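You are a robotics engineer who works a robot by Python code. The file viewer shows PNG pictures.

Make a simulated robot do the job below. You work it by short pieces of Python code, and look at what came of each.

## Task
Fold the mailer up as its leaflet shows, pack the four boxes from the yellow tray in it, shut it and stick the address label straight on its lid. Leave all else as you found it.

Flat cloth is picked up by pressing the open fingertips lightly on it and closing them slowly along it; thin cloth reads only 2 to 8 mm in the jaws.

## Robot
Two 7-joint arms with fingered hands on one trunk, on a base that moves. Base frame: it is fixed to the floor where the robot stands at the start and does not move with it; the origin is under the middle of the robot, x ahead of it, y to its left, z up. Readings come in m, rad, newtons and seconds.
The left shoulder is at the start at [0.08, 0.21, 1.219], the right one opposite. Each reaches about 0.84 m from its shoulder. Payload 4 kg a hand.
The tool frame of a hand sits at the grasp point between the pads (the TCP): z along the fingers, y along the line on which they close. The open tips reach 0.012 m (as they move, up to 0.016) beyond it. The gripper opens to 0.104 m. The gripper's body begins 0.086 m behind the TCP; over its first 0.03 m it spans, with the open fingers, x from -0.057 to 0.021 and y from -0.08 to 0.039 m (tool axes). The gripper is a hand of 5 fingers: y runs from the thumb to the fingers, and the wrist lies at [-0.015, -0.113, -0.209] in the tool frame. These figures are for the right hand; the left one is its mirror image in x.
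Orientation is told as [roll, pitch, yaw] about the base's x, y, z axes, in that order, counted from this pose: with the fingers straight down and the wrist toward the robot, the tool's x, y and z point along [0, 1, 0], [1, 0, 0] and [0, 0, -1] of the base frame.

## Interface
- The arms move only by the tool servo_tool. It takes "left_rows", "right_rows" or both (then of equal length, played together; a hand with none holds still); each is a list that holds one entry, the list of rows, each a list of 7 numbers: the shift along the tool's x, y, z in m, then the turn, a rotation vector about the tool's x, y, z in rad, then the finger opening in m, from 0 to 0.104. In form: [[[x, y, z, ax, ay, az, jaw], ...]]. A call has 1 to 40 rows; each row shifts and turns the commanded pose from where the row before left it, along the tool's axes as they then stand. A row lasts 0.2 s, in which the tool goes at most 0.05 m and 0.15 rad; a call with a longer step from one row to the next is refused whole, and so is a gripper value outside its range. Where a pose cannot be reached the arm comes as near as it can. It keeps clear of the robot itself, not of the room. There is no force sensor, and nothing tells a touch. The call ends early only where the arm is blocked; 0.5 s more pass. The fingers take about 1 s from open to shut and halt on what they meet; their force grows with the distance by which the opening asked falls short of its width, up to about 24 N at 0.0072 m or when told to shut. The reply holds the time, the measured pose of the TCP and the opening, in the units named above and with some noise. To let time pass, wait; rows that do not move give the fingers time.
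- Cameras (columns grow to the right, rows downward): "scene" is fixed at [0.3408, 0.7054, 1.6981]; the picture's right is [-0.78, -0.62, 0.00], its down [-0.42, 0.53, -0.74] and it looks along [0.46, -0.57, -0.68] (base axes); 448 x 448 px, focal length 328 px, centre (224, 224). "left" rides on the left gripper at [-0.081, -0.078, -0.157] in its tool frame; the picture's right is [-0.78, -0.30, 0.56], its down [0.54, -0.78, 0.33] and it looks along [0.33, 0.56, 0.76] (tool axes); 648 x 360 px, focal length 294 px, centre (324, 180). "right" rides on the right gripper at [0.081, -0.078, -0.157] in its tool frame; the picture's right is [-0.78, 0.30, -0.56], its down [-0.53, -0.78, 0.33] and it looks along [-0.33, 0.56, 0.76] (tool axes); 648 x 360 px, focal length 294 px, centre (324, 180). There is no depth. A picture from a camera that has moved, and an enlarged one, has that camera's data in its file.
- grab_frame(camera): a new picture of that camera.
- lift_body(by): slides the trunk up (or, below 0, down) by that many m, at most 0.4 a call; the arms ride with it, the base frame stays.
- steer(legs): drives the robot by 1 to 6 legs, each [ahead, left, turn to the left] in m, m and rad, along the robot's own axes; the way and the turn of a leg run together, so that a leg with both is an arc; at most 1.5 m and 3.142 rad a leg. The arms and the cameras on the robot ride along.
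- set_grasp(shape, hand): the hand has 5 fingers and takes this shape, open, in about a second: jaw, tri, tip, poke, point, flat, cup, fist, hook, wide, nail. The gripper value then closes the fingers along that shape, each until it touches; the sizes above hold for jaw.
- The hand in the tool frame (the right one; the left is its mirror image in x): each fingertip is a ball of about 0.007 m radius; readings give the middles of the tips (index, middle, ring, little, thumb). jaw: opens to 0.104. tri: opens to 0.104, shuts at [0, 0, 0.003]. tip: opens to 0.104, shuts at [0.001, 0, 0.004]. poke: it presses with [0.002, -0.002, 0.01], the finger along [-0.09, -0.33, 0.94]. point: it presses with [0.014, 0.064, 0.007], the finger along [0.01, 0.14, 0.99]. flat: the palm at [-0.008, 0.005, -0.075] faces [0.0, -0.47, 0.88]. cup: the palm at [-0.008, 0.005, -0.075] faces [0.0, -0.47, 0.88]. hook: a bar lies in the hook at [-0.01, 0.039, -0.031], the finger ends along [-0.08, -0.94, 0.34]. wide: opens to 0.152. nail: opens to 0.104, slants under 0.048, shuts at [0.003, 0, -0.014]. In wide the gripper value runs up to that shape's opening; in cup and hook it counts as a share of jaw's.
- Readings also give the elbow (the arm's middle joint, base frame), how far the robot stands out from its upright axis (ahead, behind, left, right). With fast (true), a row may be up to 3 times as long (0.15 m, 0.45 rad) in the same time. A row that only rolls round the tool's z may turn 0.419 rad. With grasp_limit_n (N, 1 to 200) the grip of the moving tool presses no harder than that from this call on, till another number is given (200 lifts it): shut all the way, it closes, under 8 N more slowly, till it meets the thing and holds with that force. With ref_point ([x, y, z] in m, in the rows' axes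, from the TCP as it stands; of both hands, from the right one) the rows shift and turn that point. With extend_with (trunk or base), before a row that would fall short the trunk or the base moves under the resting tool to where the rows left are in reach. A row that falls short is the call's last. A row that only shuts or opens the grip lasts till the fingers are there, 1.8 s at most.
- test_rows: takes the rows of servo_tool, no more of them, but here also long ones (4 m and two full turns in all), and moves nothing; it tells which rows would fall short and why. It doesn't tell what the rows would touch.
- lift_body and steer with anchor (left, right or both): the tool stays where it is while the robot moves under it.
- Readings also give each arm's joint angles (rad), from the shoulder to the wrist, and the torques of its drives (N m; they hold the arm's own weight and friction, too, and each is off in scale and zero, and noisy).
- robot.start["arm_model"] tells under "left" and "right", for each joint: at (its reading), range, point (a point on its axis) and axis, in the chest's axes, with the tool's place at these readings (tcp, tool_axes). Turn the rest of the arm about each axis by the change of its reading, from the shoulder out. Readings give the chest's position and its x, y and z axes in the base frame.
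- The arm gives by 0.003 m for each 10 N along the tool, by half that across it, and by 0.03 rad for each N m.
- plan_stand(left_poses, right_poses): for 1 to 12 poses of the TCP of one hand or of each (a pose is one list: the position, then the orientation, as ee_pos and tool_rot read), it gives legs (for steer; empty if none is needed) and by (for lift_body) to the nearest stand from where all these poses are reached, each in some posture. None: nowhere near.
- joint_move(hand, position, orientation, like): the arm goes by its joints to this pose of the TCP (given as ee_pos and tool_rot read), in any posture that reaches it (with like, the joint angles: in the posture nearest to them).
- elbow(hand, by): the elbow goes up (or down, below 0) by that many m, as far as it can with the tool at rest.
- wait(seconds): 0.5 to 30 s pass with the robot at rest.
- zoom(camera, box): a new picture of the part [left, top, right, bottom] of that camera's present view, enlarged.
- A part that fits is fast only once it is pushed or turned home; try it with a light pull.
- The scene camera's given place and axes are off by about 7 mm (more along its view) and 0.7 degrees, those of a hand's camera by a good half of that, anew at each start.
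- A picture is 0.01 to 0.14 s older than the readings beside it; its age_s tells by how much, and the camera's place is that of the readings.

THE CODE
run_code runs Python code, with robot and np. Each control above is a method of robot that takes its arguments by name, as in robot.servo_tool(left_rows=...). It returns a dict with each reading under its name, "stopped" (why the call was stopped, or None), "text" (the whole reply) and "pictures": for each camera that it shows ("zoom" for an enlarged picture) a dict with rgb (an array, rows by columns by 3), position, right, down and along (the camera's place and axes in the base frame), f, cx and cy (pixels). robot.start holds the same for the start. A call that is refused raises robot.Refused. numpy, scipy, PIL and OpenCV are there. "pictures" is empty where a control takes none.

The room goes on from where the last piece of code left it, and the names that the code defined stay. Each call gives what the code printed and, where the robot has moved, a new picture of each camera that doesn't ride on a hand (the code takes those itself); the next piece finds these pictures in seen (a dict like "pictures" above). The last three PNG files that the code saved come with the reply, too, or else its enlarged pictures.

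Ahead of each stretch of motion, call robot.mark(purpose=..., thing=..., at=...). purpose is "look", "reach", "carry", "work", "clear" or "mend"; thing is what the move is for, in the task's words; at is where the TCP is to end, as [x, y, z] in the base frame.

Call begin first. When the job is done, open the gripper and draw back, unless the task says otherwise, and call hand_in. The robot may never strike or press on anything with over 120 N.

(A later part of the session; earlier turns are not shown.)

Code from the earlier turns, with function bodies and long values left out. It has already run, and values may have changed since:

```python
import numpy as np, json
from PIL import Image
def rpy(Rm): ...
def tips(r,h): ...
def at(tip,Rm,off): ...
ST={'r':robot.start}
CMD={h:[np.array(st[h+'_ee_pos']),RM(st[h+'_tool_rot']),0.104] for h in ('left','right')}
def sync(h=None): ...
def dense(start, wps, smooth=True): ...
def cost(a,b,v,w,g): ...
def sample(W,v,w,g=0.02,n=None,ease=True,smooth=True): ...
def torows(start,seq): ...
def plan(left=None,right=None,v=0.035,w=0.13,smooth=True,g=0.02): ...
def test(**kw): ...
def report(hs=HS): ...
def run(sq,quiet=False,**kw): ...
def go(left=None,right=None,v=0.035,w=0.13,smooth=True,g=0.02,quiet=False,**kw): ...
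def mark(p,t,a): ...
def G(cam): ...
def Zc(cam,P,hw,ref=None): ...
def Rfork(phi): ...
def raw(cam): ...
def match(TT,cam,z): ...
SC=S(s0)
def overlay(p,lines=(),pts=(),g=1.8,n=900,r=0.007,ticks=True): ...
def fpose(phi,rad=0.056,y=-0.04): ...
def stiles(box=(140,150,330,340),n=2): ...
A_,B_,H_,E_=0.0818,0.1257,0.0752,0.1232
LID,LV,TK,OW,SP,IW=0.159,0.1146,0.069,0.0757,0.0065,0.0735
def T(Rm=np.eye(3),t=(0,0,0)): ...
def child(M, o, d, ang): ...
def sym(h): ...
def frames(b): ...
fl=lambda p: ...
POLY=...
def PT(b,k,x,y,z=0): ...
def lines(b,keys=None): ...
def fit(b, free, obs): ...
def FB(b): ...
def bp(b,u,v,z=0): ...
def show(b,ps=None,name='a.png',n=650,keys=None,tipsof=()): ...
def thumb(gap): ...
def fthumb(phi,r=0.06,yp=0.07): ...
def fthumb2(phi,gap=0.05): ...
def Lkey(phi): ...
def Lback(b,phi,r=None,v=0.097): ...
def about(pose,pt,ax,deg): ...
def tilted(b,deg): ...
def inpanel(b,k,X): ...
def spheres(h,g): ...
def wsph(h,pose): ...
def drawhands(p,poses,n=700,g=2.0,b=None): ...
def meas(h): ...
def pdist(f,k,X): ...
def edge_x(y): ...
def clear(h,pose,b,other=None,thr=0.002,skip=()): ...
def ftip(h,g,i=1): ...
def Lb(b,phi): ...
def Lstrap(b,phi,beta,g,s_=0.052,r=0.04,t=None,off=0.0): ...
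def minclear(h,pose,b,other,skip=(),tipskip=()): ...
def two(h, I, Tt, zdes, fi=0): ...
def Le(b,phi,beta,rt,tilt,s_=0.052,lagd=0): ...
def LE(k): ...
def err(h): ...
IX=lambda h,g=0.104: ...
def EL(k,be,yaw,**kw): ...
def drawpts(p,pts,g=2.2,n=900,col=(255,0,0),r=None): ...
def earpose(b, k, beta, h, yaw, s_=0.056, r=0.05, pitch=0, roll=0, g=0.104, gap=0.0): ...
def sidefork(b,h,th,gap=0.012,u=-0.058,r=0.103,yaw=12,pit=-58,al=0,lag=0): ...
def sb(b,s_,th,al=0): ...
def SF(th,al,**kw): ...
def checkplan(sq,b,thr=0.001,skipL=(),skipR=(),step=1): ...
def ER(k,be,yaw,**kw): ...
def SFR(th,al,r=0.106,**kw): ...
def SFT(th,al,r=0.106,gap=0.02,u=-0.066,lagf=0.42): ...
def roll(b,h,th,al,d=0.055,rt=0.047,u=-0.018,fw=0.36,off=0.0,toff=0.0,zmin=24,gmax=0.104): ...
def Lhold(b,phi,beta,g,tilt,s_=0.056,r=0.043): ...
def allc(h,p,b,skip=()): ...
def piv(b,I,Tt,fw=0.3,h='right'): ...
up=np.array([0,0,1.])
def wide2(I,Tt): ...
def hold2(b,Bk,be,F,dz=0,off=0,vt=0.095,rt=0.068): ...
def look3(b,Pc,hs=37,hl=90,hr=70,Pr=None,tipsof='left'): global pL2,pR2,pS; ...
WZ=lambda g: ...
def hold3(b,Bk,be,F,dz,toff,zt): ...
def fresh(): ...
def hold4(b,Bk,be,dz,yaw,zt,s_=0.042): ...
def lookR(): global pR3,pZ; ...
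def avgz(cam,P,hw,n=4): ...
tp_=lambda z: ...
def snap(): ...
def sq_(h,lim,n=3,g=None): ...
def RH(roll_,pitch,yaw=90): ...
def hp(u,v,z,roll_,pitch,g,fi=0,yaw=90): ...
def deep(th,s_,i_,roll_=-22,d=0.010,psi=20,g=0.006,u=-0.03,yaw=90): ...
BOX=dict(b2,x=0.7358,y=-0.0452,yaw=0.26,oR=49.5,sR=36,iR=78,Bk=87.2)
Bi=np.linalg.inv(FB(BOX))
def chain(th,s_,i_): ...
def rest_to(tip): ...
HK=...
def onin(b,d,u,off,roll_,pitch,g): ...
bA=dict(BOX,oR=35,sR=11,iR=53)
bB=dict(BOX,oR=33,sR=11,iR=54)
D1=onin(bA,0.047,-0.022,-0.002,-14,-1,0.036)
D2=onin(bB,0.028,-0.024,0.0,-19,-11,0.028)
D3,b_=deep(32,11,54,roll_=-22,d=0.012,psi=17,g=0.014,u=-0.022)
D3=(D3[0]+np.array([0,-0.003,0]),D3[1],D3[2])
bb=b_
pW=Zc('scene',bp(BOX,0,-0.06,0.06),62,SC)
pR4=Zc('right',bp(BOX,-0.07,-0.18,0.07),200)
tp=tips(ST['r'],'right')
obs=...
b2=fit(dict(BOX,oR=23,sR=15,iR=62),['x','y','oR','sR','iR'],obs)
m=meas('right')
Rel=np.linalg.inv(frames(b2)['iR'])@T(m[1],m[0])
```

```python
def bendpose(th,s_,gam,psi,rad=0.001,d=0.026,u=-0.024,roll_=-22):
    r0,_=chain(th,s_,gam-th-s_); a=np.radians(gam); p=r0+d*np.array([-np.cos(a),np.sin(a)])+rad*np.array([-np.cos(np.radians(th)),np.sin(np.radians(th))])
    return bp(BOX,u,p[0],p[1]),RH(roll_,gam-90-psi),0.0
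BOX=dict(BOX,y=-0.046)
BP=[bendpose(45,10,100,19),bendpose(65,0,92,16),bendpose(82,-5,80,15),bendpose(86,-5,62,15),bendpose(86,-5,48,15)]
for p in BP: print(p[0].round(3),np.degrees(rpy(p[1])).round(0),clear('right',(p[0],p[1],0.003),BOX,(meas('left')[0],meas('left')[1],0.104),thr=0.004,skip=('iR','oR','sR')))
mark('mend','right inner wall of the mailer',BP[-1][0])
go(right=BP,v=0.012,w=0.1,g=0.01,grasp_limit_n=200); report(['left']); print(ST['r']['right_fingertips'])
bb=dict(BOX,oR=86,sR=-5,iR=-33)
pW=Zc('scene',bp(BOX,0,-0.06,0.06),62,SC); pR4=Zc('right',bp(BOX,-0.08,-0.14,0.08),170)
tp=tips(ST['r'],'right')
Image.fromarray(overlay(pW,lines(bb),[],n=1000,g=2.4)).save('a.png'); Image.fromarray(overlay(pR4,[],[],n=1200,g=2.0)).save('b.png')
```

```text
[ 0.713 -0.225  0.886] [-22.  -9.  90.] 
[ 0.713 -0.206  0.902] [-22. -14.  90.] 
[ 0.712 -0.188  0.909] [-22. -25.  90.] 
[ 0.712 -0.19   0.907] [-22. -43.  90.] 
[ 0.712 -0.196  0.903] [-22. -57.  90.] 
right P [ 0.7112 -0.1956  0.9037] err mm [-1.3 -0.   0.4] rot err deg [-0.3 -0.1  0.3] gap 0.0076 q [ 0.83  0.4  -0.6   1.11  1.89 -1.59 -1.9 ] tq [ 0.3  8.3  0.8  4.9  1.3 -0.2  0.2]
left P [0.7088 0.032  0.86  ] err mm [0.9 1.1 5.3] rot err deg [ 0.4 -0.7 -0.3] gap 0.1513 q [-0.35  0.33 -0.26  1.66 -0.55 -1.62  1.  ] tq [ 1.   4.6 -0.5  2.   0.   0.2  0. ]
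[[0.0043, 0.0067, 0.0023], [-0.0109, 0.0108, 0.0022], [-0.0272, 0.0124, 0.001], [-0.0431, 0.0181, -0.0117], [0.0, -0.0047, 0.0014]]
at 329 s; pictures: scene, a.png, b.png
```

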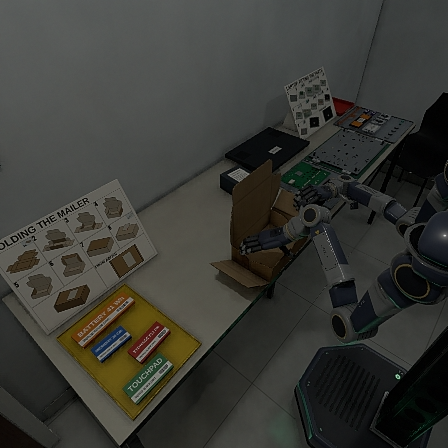

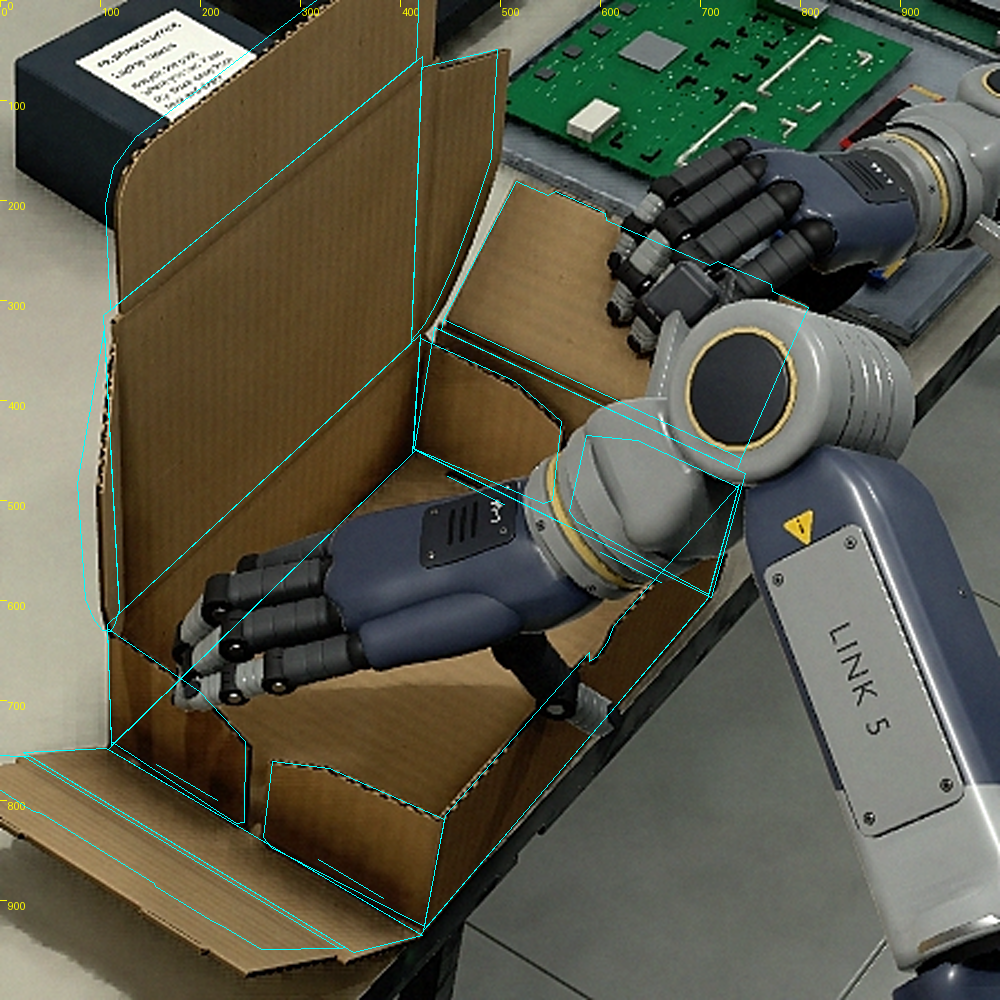

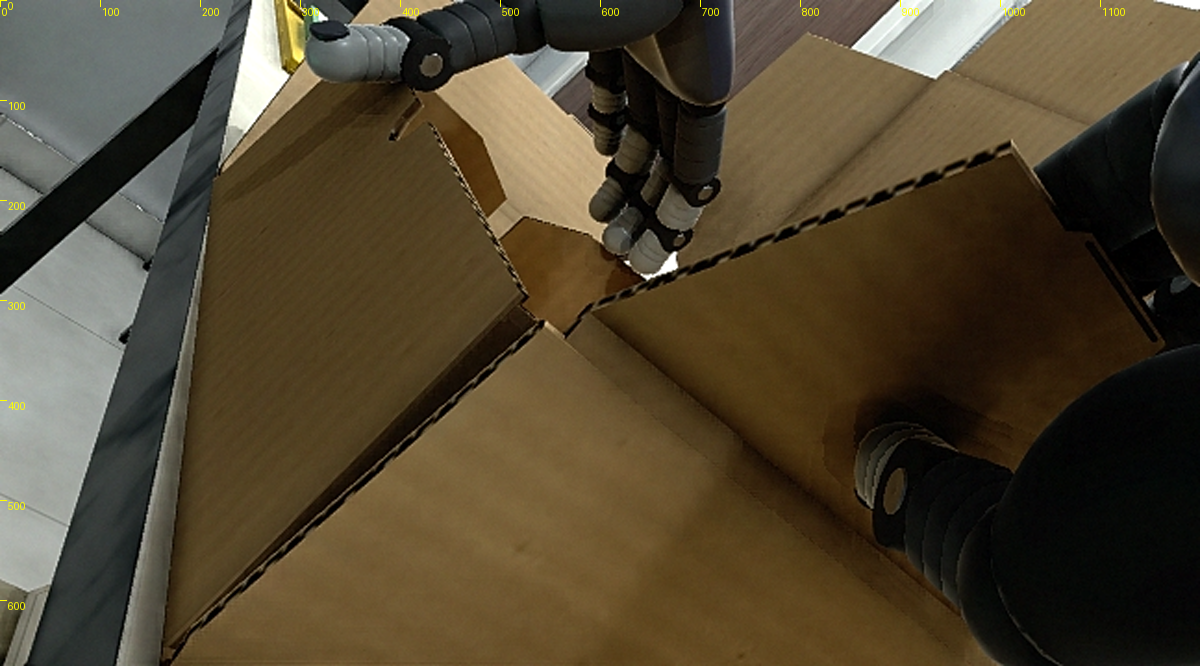

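```python
obs=[(pR4,1200,166,657,'base',-A_,-B_),(pR4,1200,524,297,'F',H_,E_),(pR4,1200,543,322,'oR',OW,-0.0827),(pR4,1200,566,335,'sR',0,-0.079),(pR4,1200,592,308,'iR',0,-0.079),(pR4,1200,1011,146,'iR',IW,-0.0758)]
b2=fit(bb,['x','y','z','F','oR','sR','iR'],obs)
qa=avgz('right',PT(b2,'sR',0.003,-0.079),30,2)
Image.fromarray(overlay(qa,lines(b2),[],n=1100,g=1.0)).save('a.png')
```

```text
{'x': 0.7359, 'y': -0.0409, 'z': 0.8001, 'F': 89.0092, 'oR': 83.584, 'sR': 4.9788, 'iR': -36.8006} res mm [0.6 0.5 0.1 0.9 0.3 0.2]
at 329 s; pictures: a.png
```

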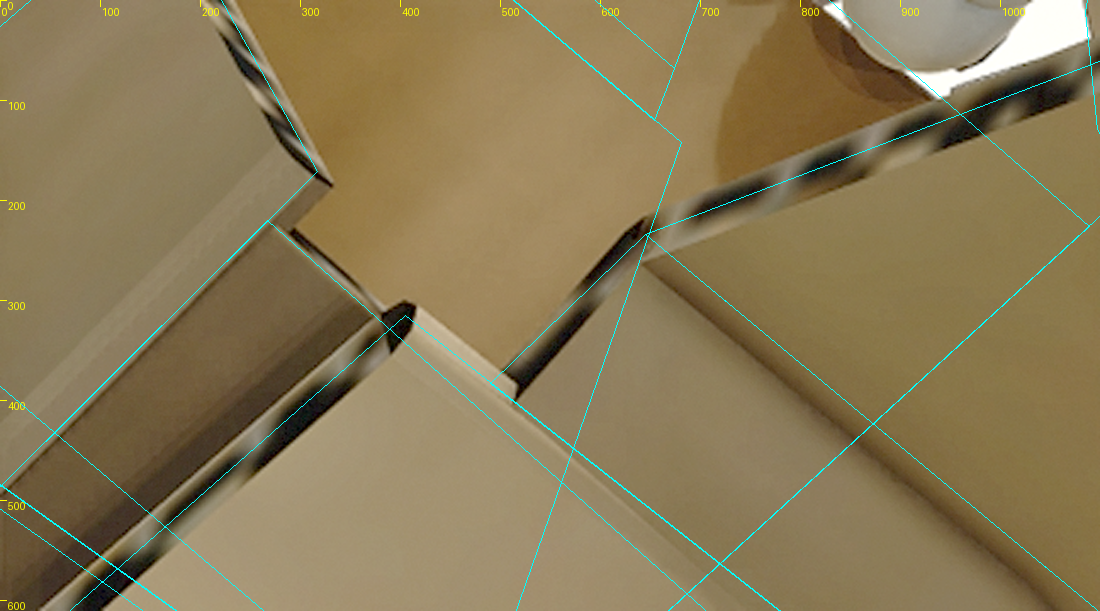

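```python
BU=dict(BOX,y=-0.0445)
X1=bendpose(62,3,52,19); X1=(X1[0],X1[1],0.0)
X2=(X1[0]+np.array([0,-0.012,0.012]),X1[1],0.03)
X3=hp(-0.026,-0.226,0.140,-20,-60,0.04)
X4=hp(-0.026,-0.215,0.122,-18,-64,0.05)
def rollp(th,s_,i_,d,rt=0.05,u=-0.026,fw=0.3,off=0,toff=0,zmin=26,gmax=0.104,b=None,h='right'):
    b=b or BU; sg=1 if h=='left' else -1; k='L' if sg>0 else 'R'
    f=frames(dict(b,**{'o'+k:th,'s'+k:s_,'i'+k:i_})); B=FB(b)[:3,:3]
    I=(f['i'+k]@np.array([d,-sg*u,-0.0085-off,1]))[:3]; Tt=(f['o'+k]@np.array([rt,-sg*u,-0.0085-toff,1]))[:3]
    dd=B.T@(I-Tt); ang=np.degrees(np.arctan2(-sg*dd[1],dd[2])); ln=np.linalg.norm(dd)
    if ang<zmin:
        ang=zmin; ln=min(ln,gmax+0.0165); Tt=I-B@np.array([0,-sg*np.sin(np.radians(ang)),np.cos(np.radians(ang))])*ln
    a=np.radians(ang); return two(h,I,Tt,B@np.array([fw,-sg*np.cos(a),-np.sin(a)]))
RS=[(52,39,11,0.052,0.008,0.058),(68,48,20,0.052,0,0.064),(80,58,30,0.052,0,0.07),(88,68,40,0.052,0,0.1)]
Y=[rollp(th,s_,i_,d,off=o,gmax=gm,fw=0.33) for th,s_,i_,d,o,gm in RS]
for p,st in zip([X1,X2,X3,X4]+Y,[(62,3,-13),(55,8,-5),(50,38,10),(50,38,10)]+RS):
    print(st[:3],p[0].round(3),np.degrees(rpy(p[1])).round(0),round(p[2],3),clear('right',p,dict(BU,oR=st[0],sR=st[1],iR=st[2]),(meas('left')[0],meas('left')[1],0.104),thr=0.003))
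test(right=[X1,X2,X3,X4]+Y)
```

```text
(62, 3, -13) [ 0.713 -0.227  0.895] [-22. -57.  90.] 0.0 iR:rtip -6
(55, 8, -5) [ 0.713 -0.239  0.907] [-22. -57.  90.] 0.03 
(50, 38, 10) [ 0.715 -0.29   0.92 ] [-20. -60.  90.] 0.04 
(50, 38, 10) [ 0.715 -0.28   0.897] [-18. -64.  90.] 0.05 
(52, 39, 11) [ 0.713 -0.242  0.891] [ -9. -65.  80.] 0.058 
(68, 48, 20) [ 0.712 -0.185  0.886] [-10. -65.  81.] 0.064 oR:ttip 1, iR:itip 0
(80, 58, 30) [ 0.712 -0.16   0.878] [-14. -43.  85.] 0.06 oR:ttip -1, iR:itip 0
(88, 68, 40) [ 0.712 -0.148  0.866] [-17. -21.  85.] 0.053 eFR:ttip 2, oR:ttip -1, iR:itip 0
16 rows; every row is in reach
right fingertips at the last pose, as now bent (base frame): [[0.707, -0.139, 0.866], [0.721, -0.138, 0.87], [0.738, -0.14, 0.877], [0.749, -0.141, 0.895], [0.71, -0.151, 0.864]]
at 329 s; pictures: scene
```

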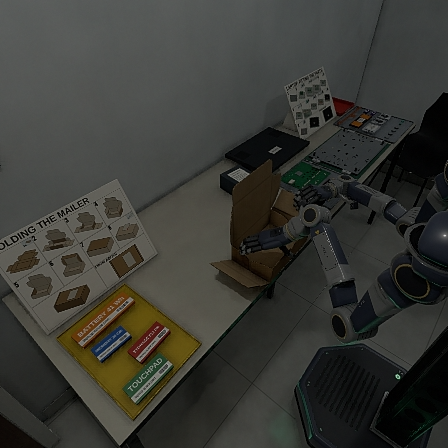

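```python
mark('mend','right inner wall of the mailer',X4[0])
go(right=[X1,X2,X3,X4],v=0.016,w=0.1,g=0.015); report(['left'])
bb=dict(BOX,oR=50,sR=38,iR=10)
pW=Zc('scene',bp(BOX,0,-0.06,0.06),62,SC); pR4=Zc('right',bp(BOX,-0.08,-0.16,0.07),170)
Image.fromarray(overlay(pW,lines(bb),[],n=1000,g=2.4)).save('a.png'); Image.fromarray(overlay(pR4,[],[],n=1200,g=2.0)).save('b.png')
```

```text
right P [ 0.713  -0.2795  0.8965] err mm [-2.5  0.3 -0. ] rot err deg [-0.  -0.   0.1] gap 0.0492 q [ 0.8   0.63 -0.5   0.65  2.   -1.87 -2.  ] tq [ 0.2 11.2  0.9  4.1  0.8 -0.3  0.1]
left P [0.7091 0.0301 0.8608] err mm [ 1.2 -0.8  6.1] rot err deg [ 0.3 -0.6 -0.4] gap 0.152 q [-0.35  0.33 -0.26  1.65 -0.55 -1.61  1.  ] tq [ 1.3  4.2 -0.3  2.4 -0.2 -0.2 -0. ]
at 331 s; pictures: scene, a.png, b.png
```

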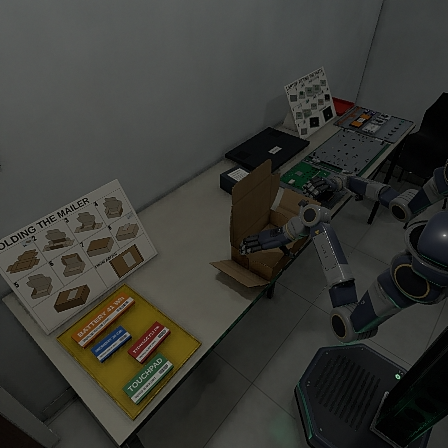

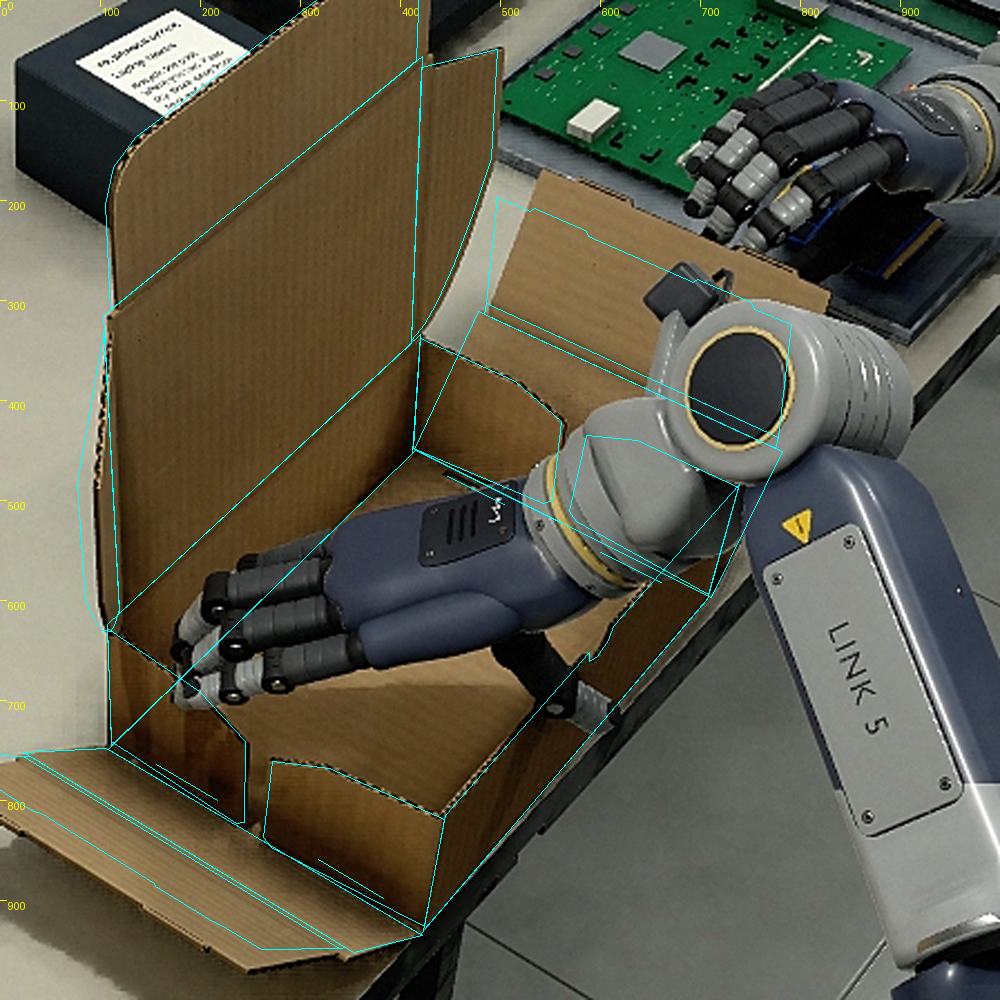

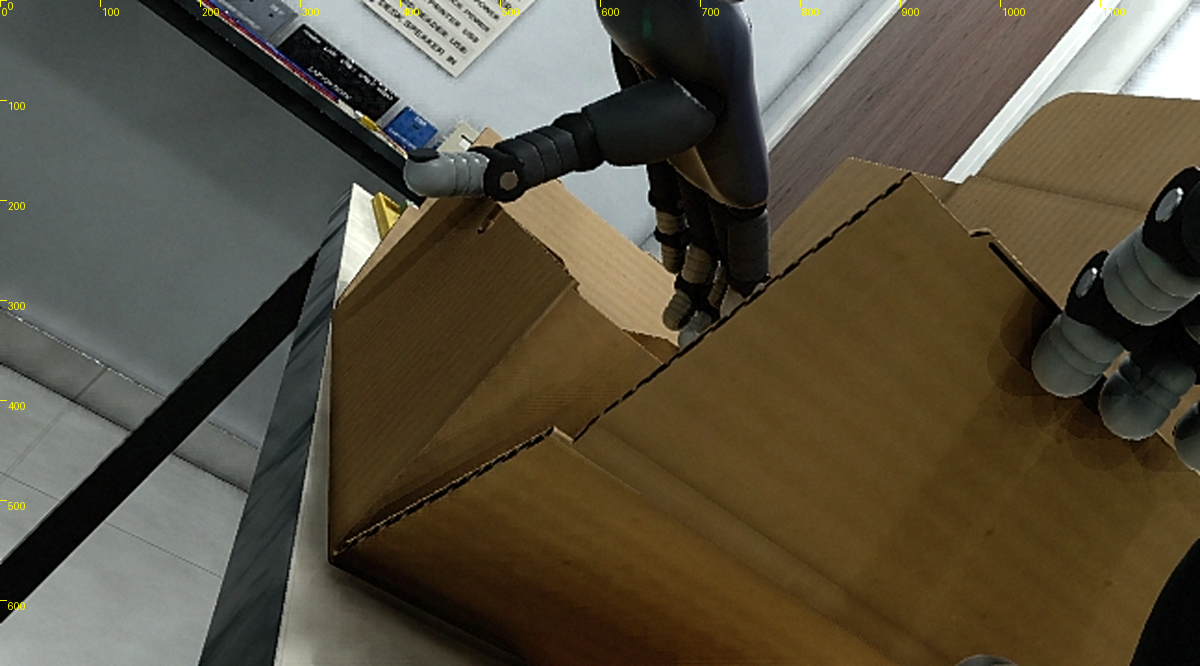

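```python
import inspect
try: print(RS)
except Exception as e: print(e)
try: print(len(Y))
except Exception as e: print(e)
pR=G('right'); pL=G('left'); pS=G('scene')
from PIL import Image
Image.fromarray(pR['rgb']).resize((1296,720),Image.LANCZOS).save('a.png')
Image.fromarray(pL['rgb']).resize((1296,720),Image.LANCZOS).save('b.png')
Image.fromarray(pS['rgb']).resize((1000,1000),Image.LANCZOS).save('c.png')
```

```text
[(52, 39, 11, 0.052, 0.008, 0.058), (68, 48, 20, 0.052, 0, 0.064), (80, 58, 30, 0.052, 0, 0.07), (88, 68, 40, 0.052, 0, 0.1)]
4
at 331 s; pictures: a.png, b.png, c.png
```

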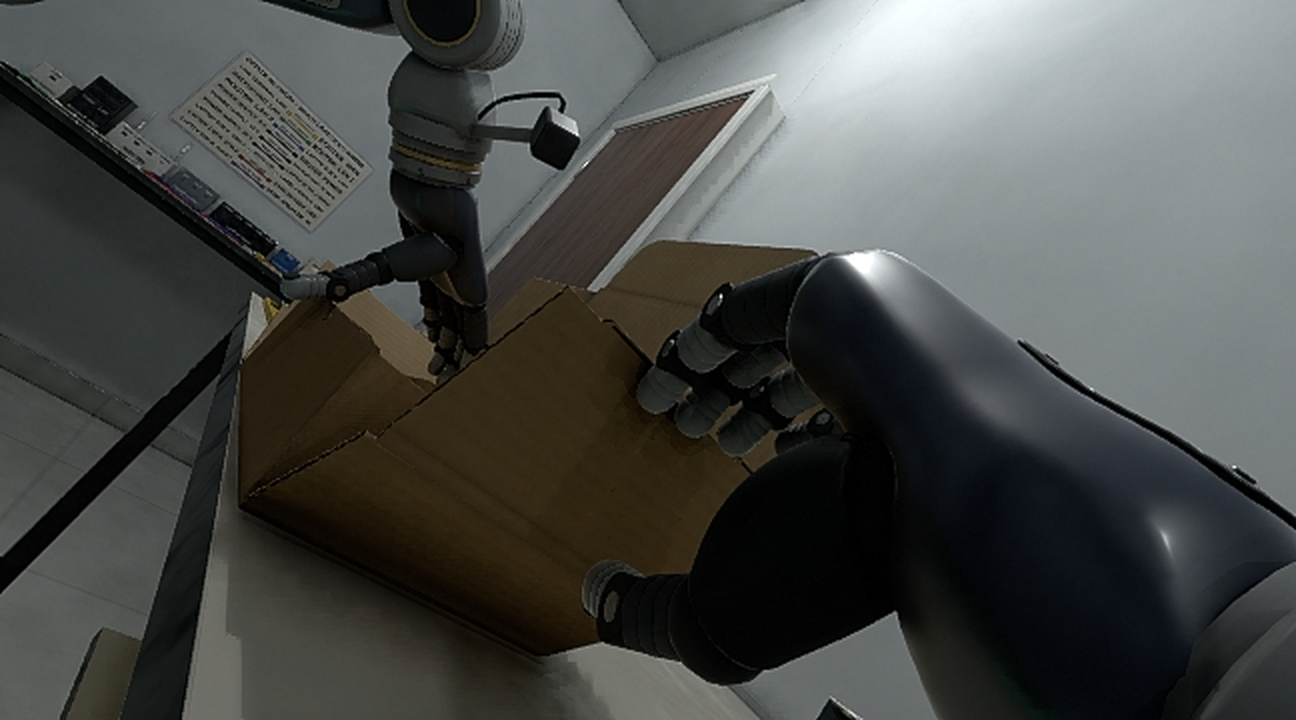

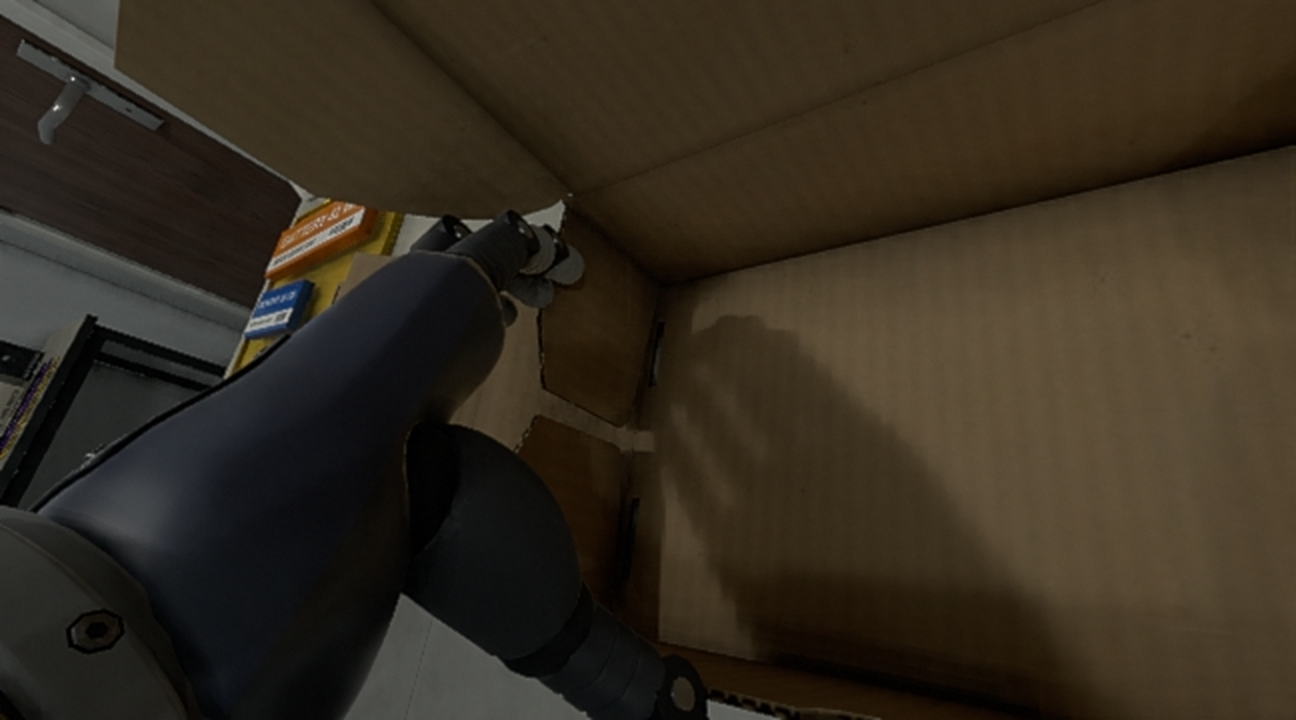

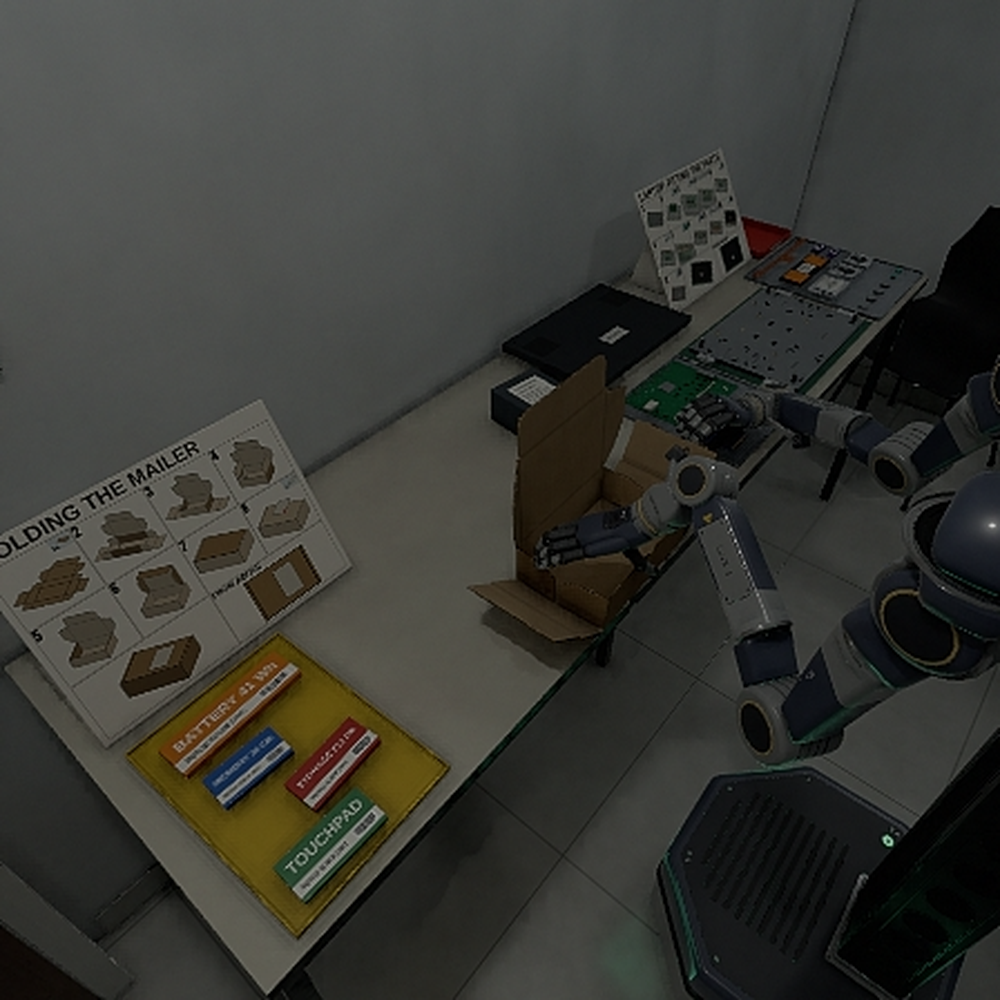

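```python
print(POLY['oR'],POLY['sR'],POLY['iR'])
b=dict(BOX,oR=47,sR=25,iR=5)
pR=G('right')
Image.fromarray(overlay(pR,lines(b,['oR','sR','iR','F','base','eFR']),tips(ST['r'],'right'),g=2.0,n=1296)).save('a.png')
pW=avgz('scene',bp(BOX,0.0,-0.17,0.07),35,3)
Image.fromarray(overlay(pW,lines(b,['oR','sR','iR','Bk','eBR']),tips(ST['r'],'right'),g=1.0,n=1000)).save('b.png')
```

```text
[(0, 0.0827), (0.0757, 0.0827), (0.0757, -0.0827), (0, -0.0827)] [(0, 0.079), (0.0065, 0.079), (0.0065, -0.079), (0, -0.079)] [(0, 0.079), (0.0735, 0.0758), (0.0735, 0.058), (0.0765, 0.056), (0.0765, 0.029), (0.0735, 0.027), (0.0735, -0.027), (0.0765, -0.029), (0.0765, -0.056), (0.0735, -0.058), (0.0735, -0.0758), (0, -0.079)]
at 331 s; pictures: a.png, b.png
```

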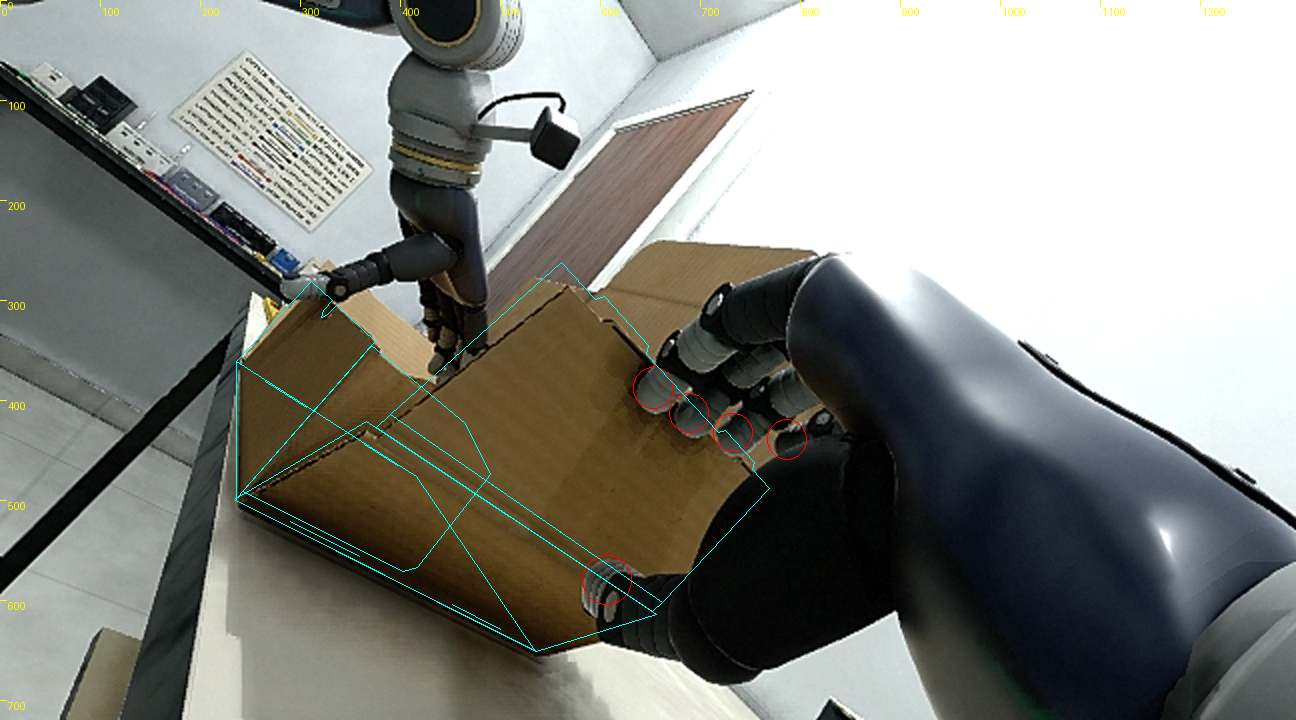

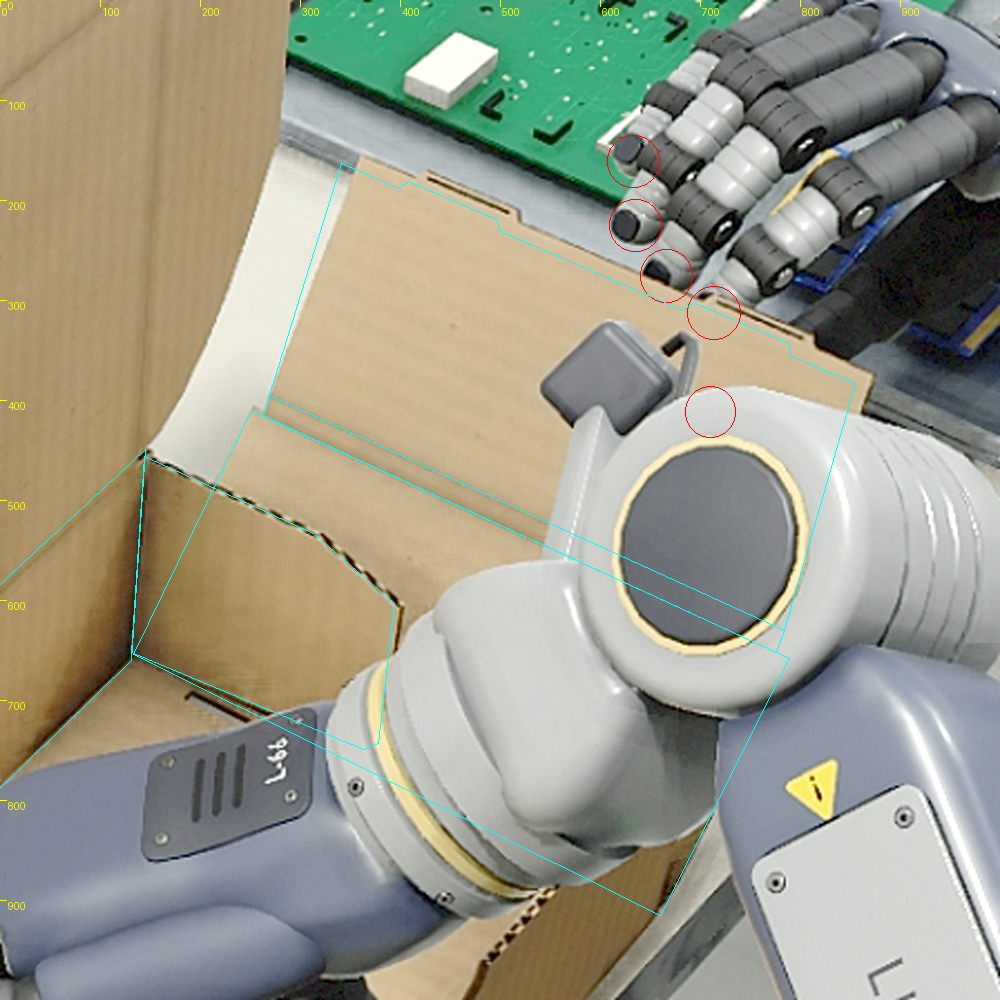

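```python
print(PT(b,'iR',0.0735,0.0758),PT(b,'iR',0.0735,-0.0758))
obs=[(pR,1296,568,286,'iR',0.0735,-0.0758),(pR,1296,366,431,'oR',0.0757,-0.0827),(pR,1296,246,499,'oR',0,-0.0827),(pW,1000,360,156,'iR',0.0735,0.0758),(pW,1000,873,375,'iR',0.0735,-0.0758),(pW,1000,254,408,'oR',0.0757,0.0827)]
b2=fit(dict(b,sR=25),['oR','iR'],obs)
b2=fit(dict(b,sR=25),['oR','iR','x','y'],obs)
print(BU)
pz=Zc('right',bp(BOX,-0.08,-0.18,0.057),40)
Image.fromarray(overlay(pz,lines(b2,['oR','sR','iR']),[],g=2.4,n=1200)).save('a.png')
Image.fromarray(overlay(pz,[],[],g=2.4,n=1200)).save('b.png')
```

```text
[ 0.8125 -0.2415  0.9342] [ 0.6609 -0.2422  0.9342]
{'oR': 44.2634, 'iR': -1.0548} res mm [1.8 1.2 3.6 1.4 0.5 1.6]
{'oR': 44.0078, 'iR': -1.1848, 'x': 0.7373, 'y': -0.0459} res mm [1.3 0.6 2.4 0.3 0.8 1.2]
{'x': 0.7358, 'y': -0.0445, 'yaw': 0.26, 'z': 0.801, 'tilt': 0, 'roll': 0, 'F': 88.49406071694067, 'Bk': 87.2, 'lid': -1.2790682468777361, 'tuck': 0, 'dL': 28, 'dR': 0, 'eFL': 84.70268296901166, 'eFR': 88, 'eBL': 85, 'eBR': 88, 'oL': 40.1625312723769, 'oR': 49.5, 'sL': 2.0, 'sR': 36, 'iL': 2.0, 'iR': 78}
at 331 s; pictures: a.png, b.png
```

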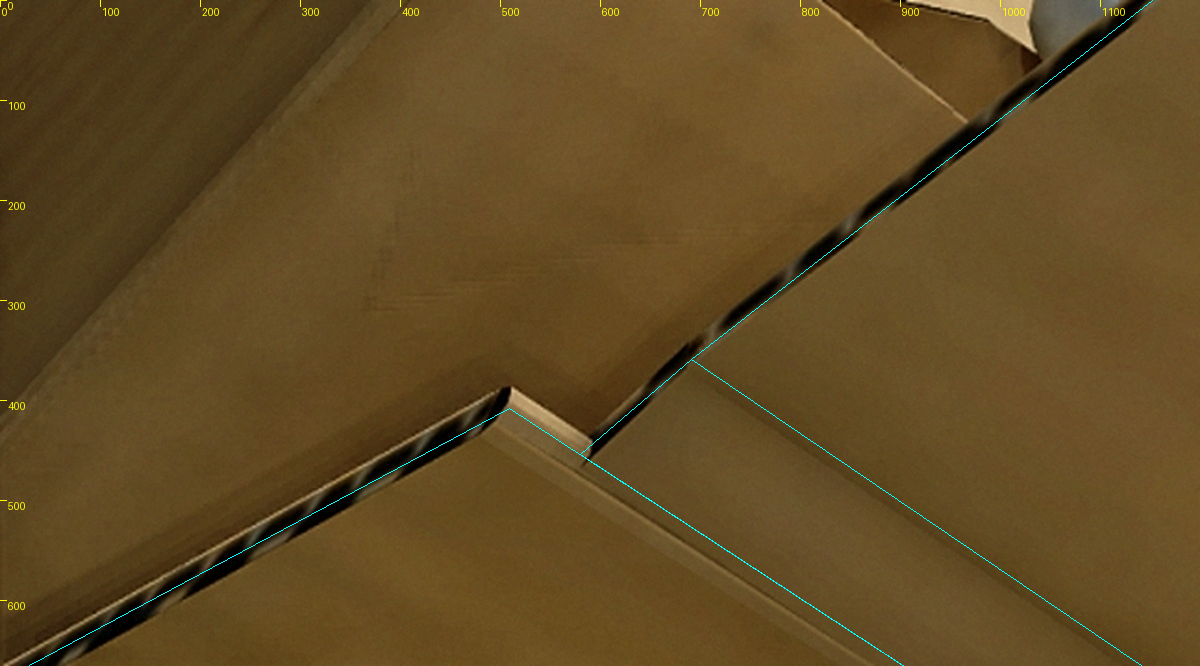

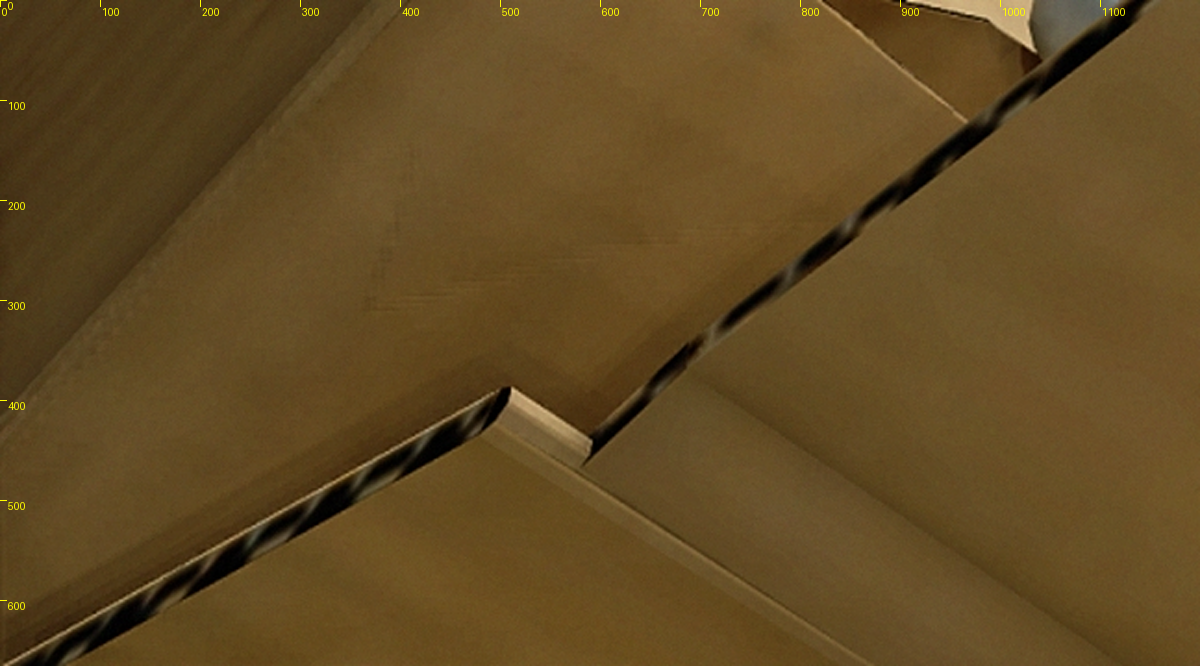

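```python
BOX.update(oR=44,sR=33,iR=-9,x=0.7365)
BU.update(x=0.7365,y=-0.045)
RS=[(44,33,-9,0.056,0.003,0.052),(60,41,-2,0.052,0,0.056),(76,50,6,0.052,0,0.062),(88,60,16,0.052,0,0.08),(90,72,28,0.052,0,0.104),(90,84,40,0.053,0,0.104),(90,94,46,0.055,0,0.104),(90,100,58,0.057,0,0.104)]
Y=[rollp(th,s_,i_,d,off=off,gmax=gm,rt=0.05 if s_+i_<120 else 0.045 if s_+i_<150 else 0.04,fw=0.3) for th,s_,i_,d,off,gm in RS]
Bi=np.linalg.inv(FB(BOX))
for q,y in zip(RS,Y):
    bb=dict(BOX,oR=q[0],sR=q[1],iR=q[2])
    I=y[0]+y[1]@ftip('right',y[2],0); Tt=y[0]+y[1]@ftip('right',y[2],4)
    print(q[:3],y[0].round(3),np.round(np.degrees(rpy(y[1]))) if abs(rpy(y[1])).max()<7 else np.round(rpy(y[1])),round(y[2],3),'I',(Bi@np.r_[I,1])[:3].round(3),'T',(Bi@np.r_[Tt,1])[:3].round(3),clear('right',y,bb,(meas('left')[0],meas('left')[1],0.104),thr=0.0005))
```

```text
(44, 33, -9) [ 0.714 -0.277  0.879] [ -6. -65.  79.] 0.052 I [-0.026 -0.212  0.107] T [-0.026 -0.242  0.045] 
(60, 41, -2) [ 0.713 -0.227  0.896] [ -7. -65.  80.] 0.056 I [-0.026 -0.162  0.125] T [-0.026 -0.193  0.06 ] iR:itip -1
(76, 50, 6) [ 0.713 -0.177  0.891] [ -8. -65.  80.] 0.062 I [-0.026 -0.111  0.123] T [-0.026 -0.145  0.053] oR:ttip -3, iR:itip -0
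(88, 60, 16) [ 0.713 -0.153  0.88 ] [-13. -42.  85.] 0.063 I [-0.026 -0.074  0.102] T [-0.026 -0.135  0.05 ] oR:ttip -2, iR:itip 0
(90, 72, 28) [ 0.713 -0.146  0.869] [-15. -24.  85.] 0.056 I [-0.026 -0.066  0.077] T [-0.026 -0.133  0.05 ] eFR:ttip -1, oR:ttip -2, iR:itip 0
(90, 84, 40) [ 0.713 -0.147  0.854] [-16. -10.  85.] 0.048 I [-0.026 -0.07   0.054] T [-0.026 -0.133  0.045] eFR:ttip -1, oR:ttip -2
(90, 94, 46) [ 0.713 -0.15   0.847] [-17.   4.  85.] 0.041 I [-0.026 -0.076  0.039] T [-0.026 -0.133  0.045] eFR:ttip -1, oR:ttip -2
(90, 100, 58) [ 0.713 -0.155  0.837] [-19.  16.  83.] 0.03 I [-0.026 -0.089  0.025] T [-0.026 -0.133  0.04 ] eFR:tip_ -3, oR:tprox -4, sR:tprox -4
at 331 s; pictures: none, as the robot has not moved
```

```python
RT=[0.05,0.05,0.05,0.05,0.05,0.045,0.041,0.03]
Y=[rollp(th,s_,i_,d,off=off,gmax=gm,rt=rt,fw=0.3,toff=0.0015) for (th,s_,i_,d,off,gm),rt in zip(RS,RT)]
for q,y in zip(RS,Y):
    bb=dict(BOX,oR=q[0],sR=q[1],iR=q[2])
    print(q[:3],y[0].round(3),np.round(rpy(y[1])),round(y[2],3),clear('right',y,bb,(meas('left')[0],meas('left')[1],0.104),thr=0.0005))
test(right=Y[:6],v=0.025,w=0.11)
mark('work','mailer: right side wall and inner wall',Y[5][0])
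r=go(right=Y[:6],v=0.025,w=0.11,g=0.006,grasp_limit_n=14)
print([(Bi@np.r_[t,1])[:3].round(4) for t in tips(r,'right')])
bq=dict(BOX,oR=90,sR=84,iR=40)
pR=G('right'); pz=Zc('right',bp(BOX,-0.08,-0.122,0.075),50); pW=avgz('scene',bp(BOX,0.03,-0.11,0.05),30,2)
Image.fromarray(np.hstack([overlay(pz,lines(bq,['oR','sR','iR','F']),[],g=2.4,n=1000)[:555],overlay(pR,[],tips(r,'right'),g=2.0,n=1000)[:555]])).save('a.png')
Image.fromarray(overlay(pW,lines(bq,['oR','sR','iR','Bk','eBR']),tips(r,'right'),g=1.0,n=900)).save('b.png')
```

```text
(44, 33, -9) [ 0.714 -0.277  0.879] [-0. -1.  1.] 0.052 
(60, 41, -2) [ 0.713 -0.227  0.896] [-0. -1.  1.] 0.056 iR:itip -1
(76, 50, 6) [ 0.713 -0.177  0.891] [-0. -1.  1.] 0.062 oR:ttip -3, iR:itip -0
(88, 60, 16) [ 0.713 -0.153  0.88 ] [-0. -1.  1.] 0.065 oR:ttip -0, iR:itip 0
(90, 72, 28) [ 0.713 -0.147  0.869] [-0. -0.  1.] 0.057 eFR:ttip 0, oR:ttip -0, iR:itip 0
(90, 84, 40) [ 0.713 -0.148  0.854] [-0. -0.  1.] 0.049 eFR:ttip 0, oR:ttip -0
(90, 94, 46) [ 0.713 -0.151  0.845] [-0.  0.  1.] 0.042 eFR:ttip 0, oR:ttip -0
(90, 100, 58) [ 0.713 -0.157  0.832] [-0.  0.  1.] 0.029 eFR:ttip 0, oR:ttip -0
16 rows; every row is in reach
right fingertips at the last pose, as now bent (base frame): [[0.709, -0.114, 0.855], [0.725, -0.116, 0.859], [0.74, -0.117, 0.868], [0.75, -0.12, 0.883], [0.71, -0.179, 0.847]]
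right P [ 0.7119 -0.1473  0.8559] err mm [-1.1  0.7  1.4] rot err deg [-0.1 -0.5 -0.1] gap 0.0446 q [ 0.74  0.45 -0.87  1.56  1.06 -1.35 -1.36] tq [-1.   6.   0.4  3.5  0.7  0.7  0. ]
[array([-0.027 , -0.0731,  0.0543]), array([-0.011 , -0.0726,  0.0599]), array([ 0.004 , -0.0808,  0.067 ]), array([ 0.0148, -0.081 ,  0.0825]), array([-0.0255, -0.1301,  0.0473])]
at 335 s; pictures: scene, a.png, b.png
```

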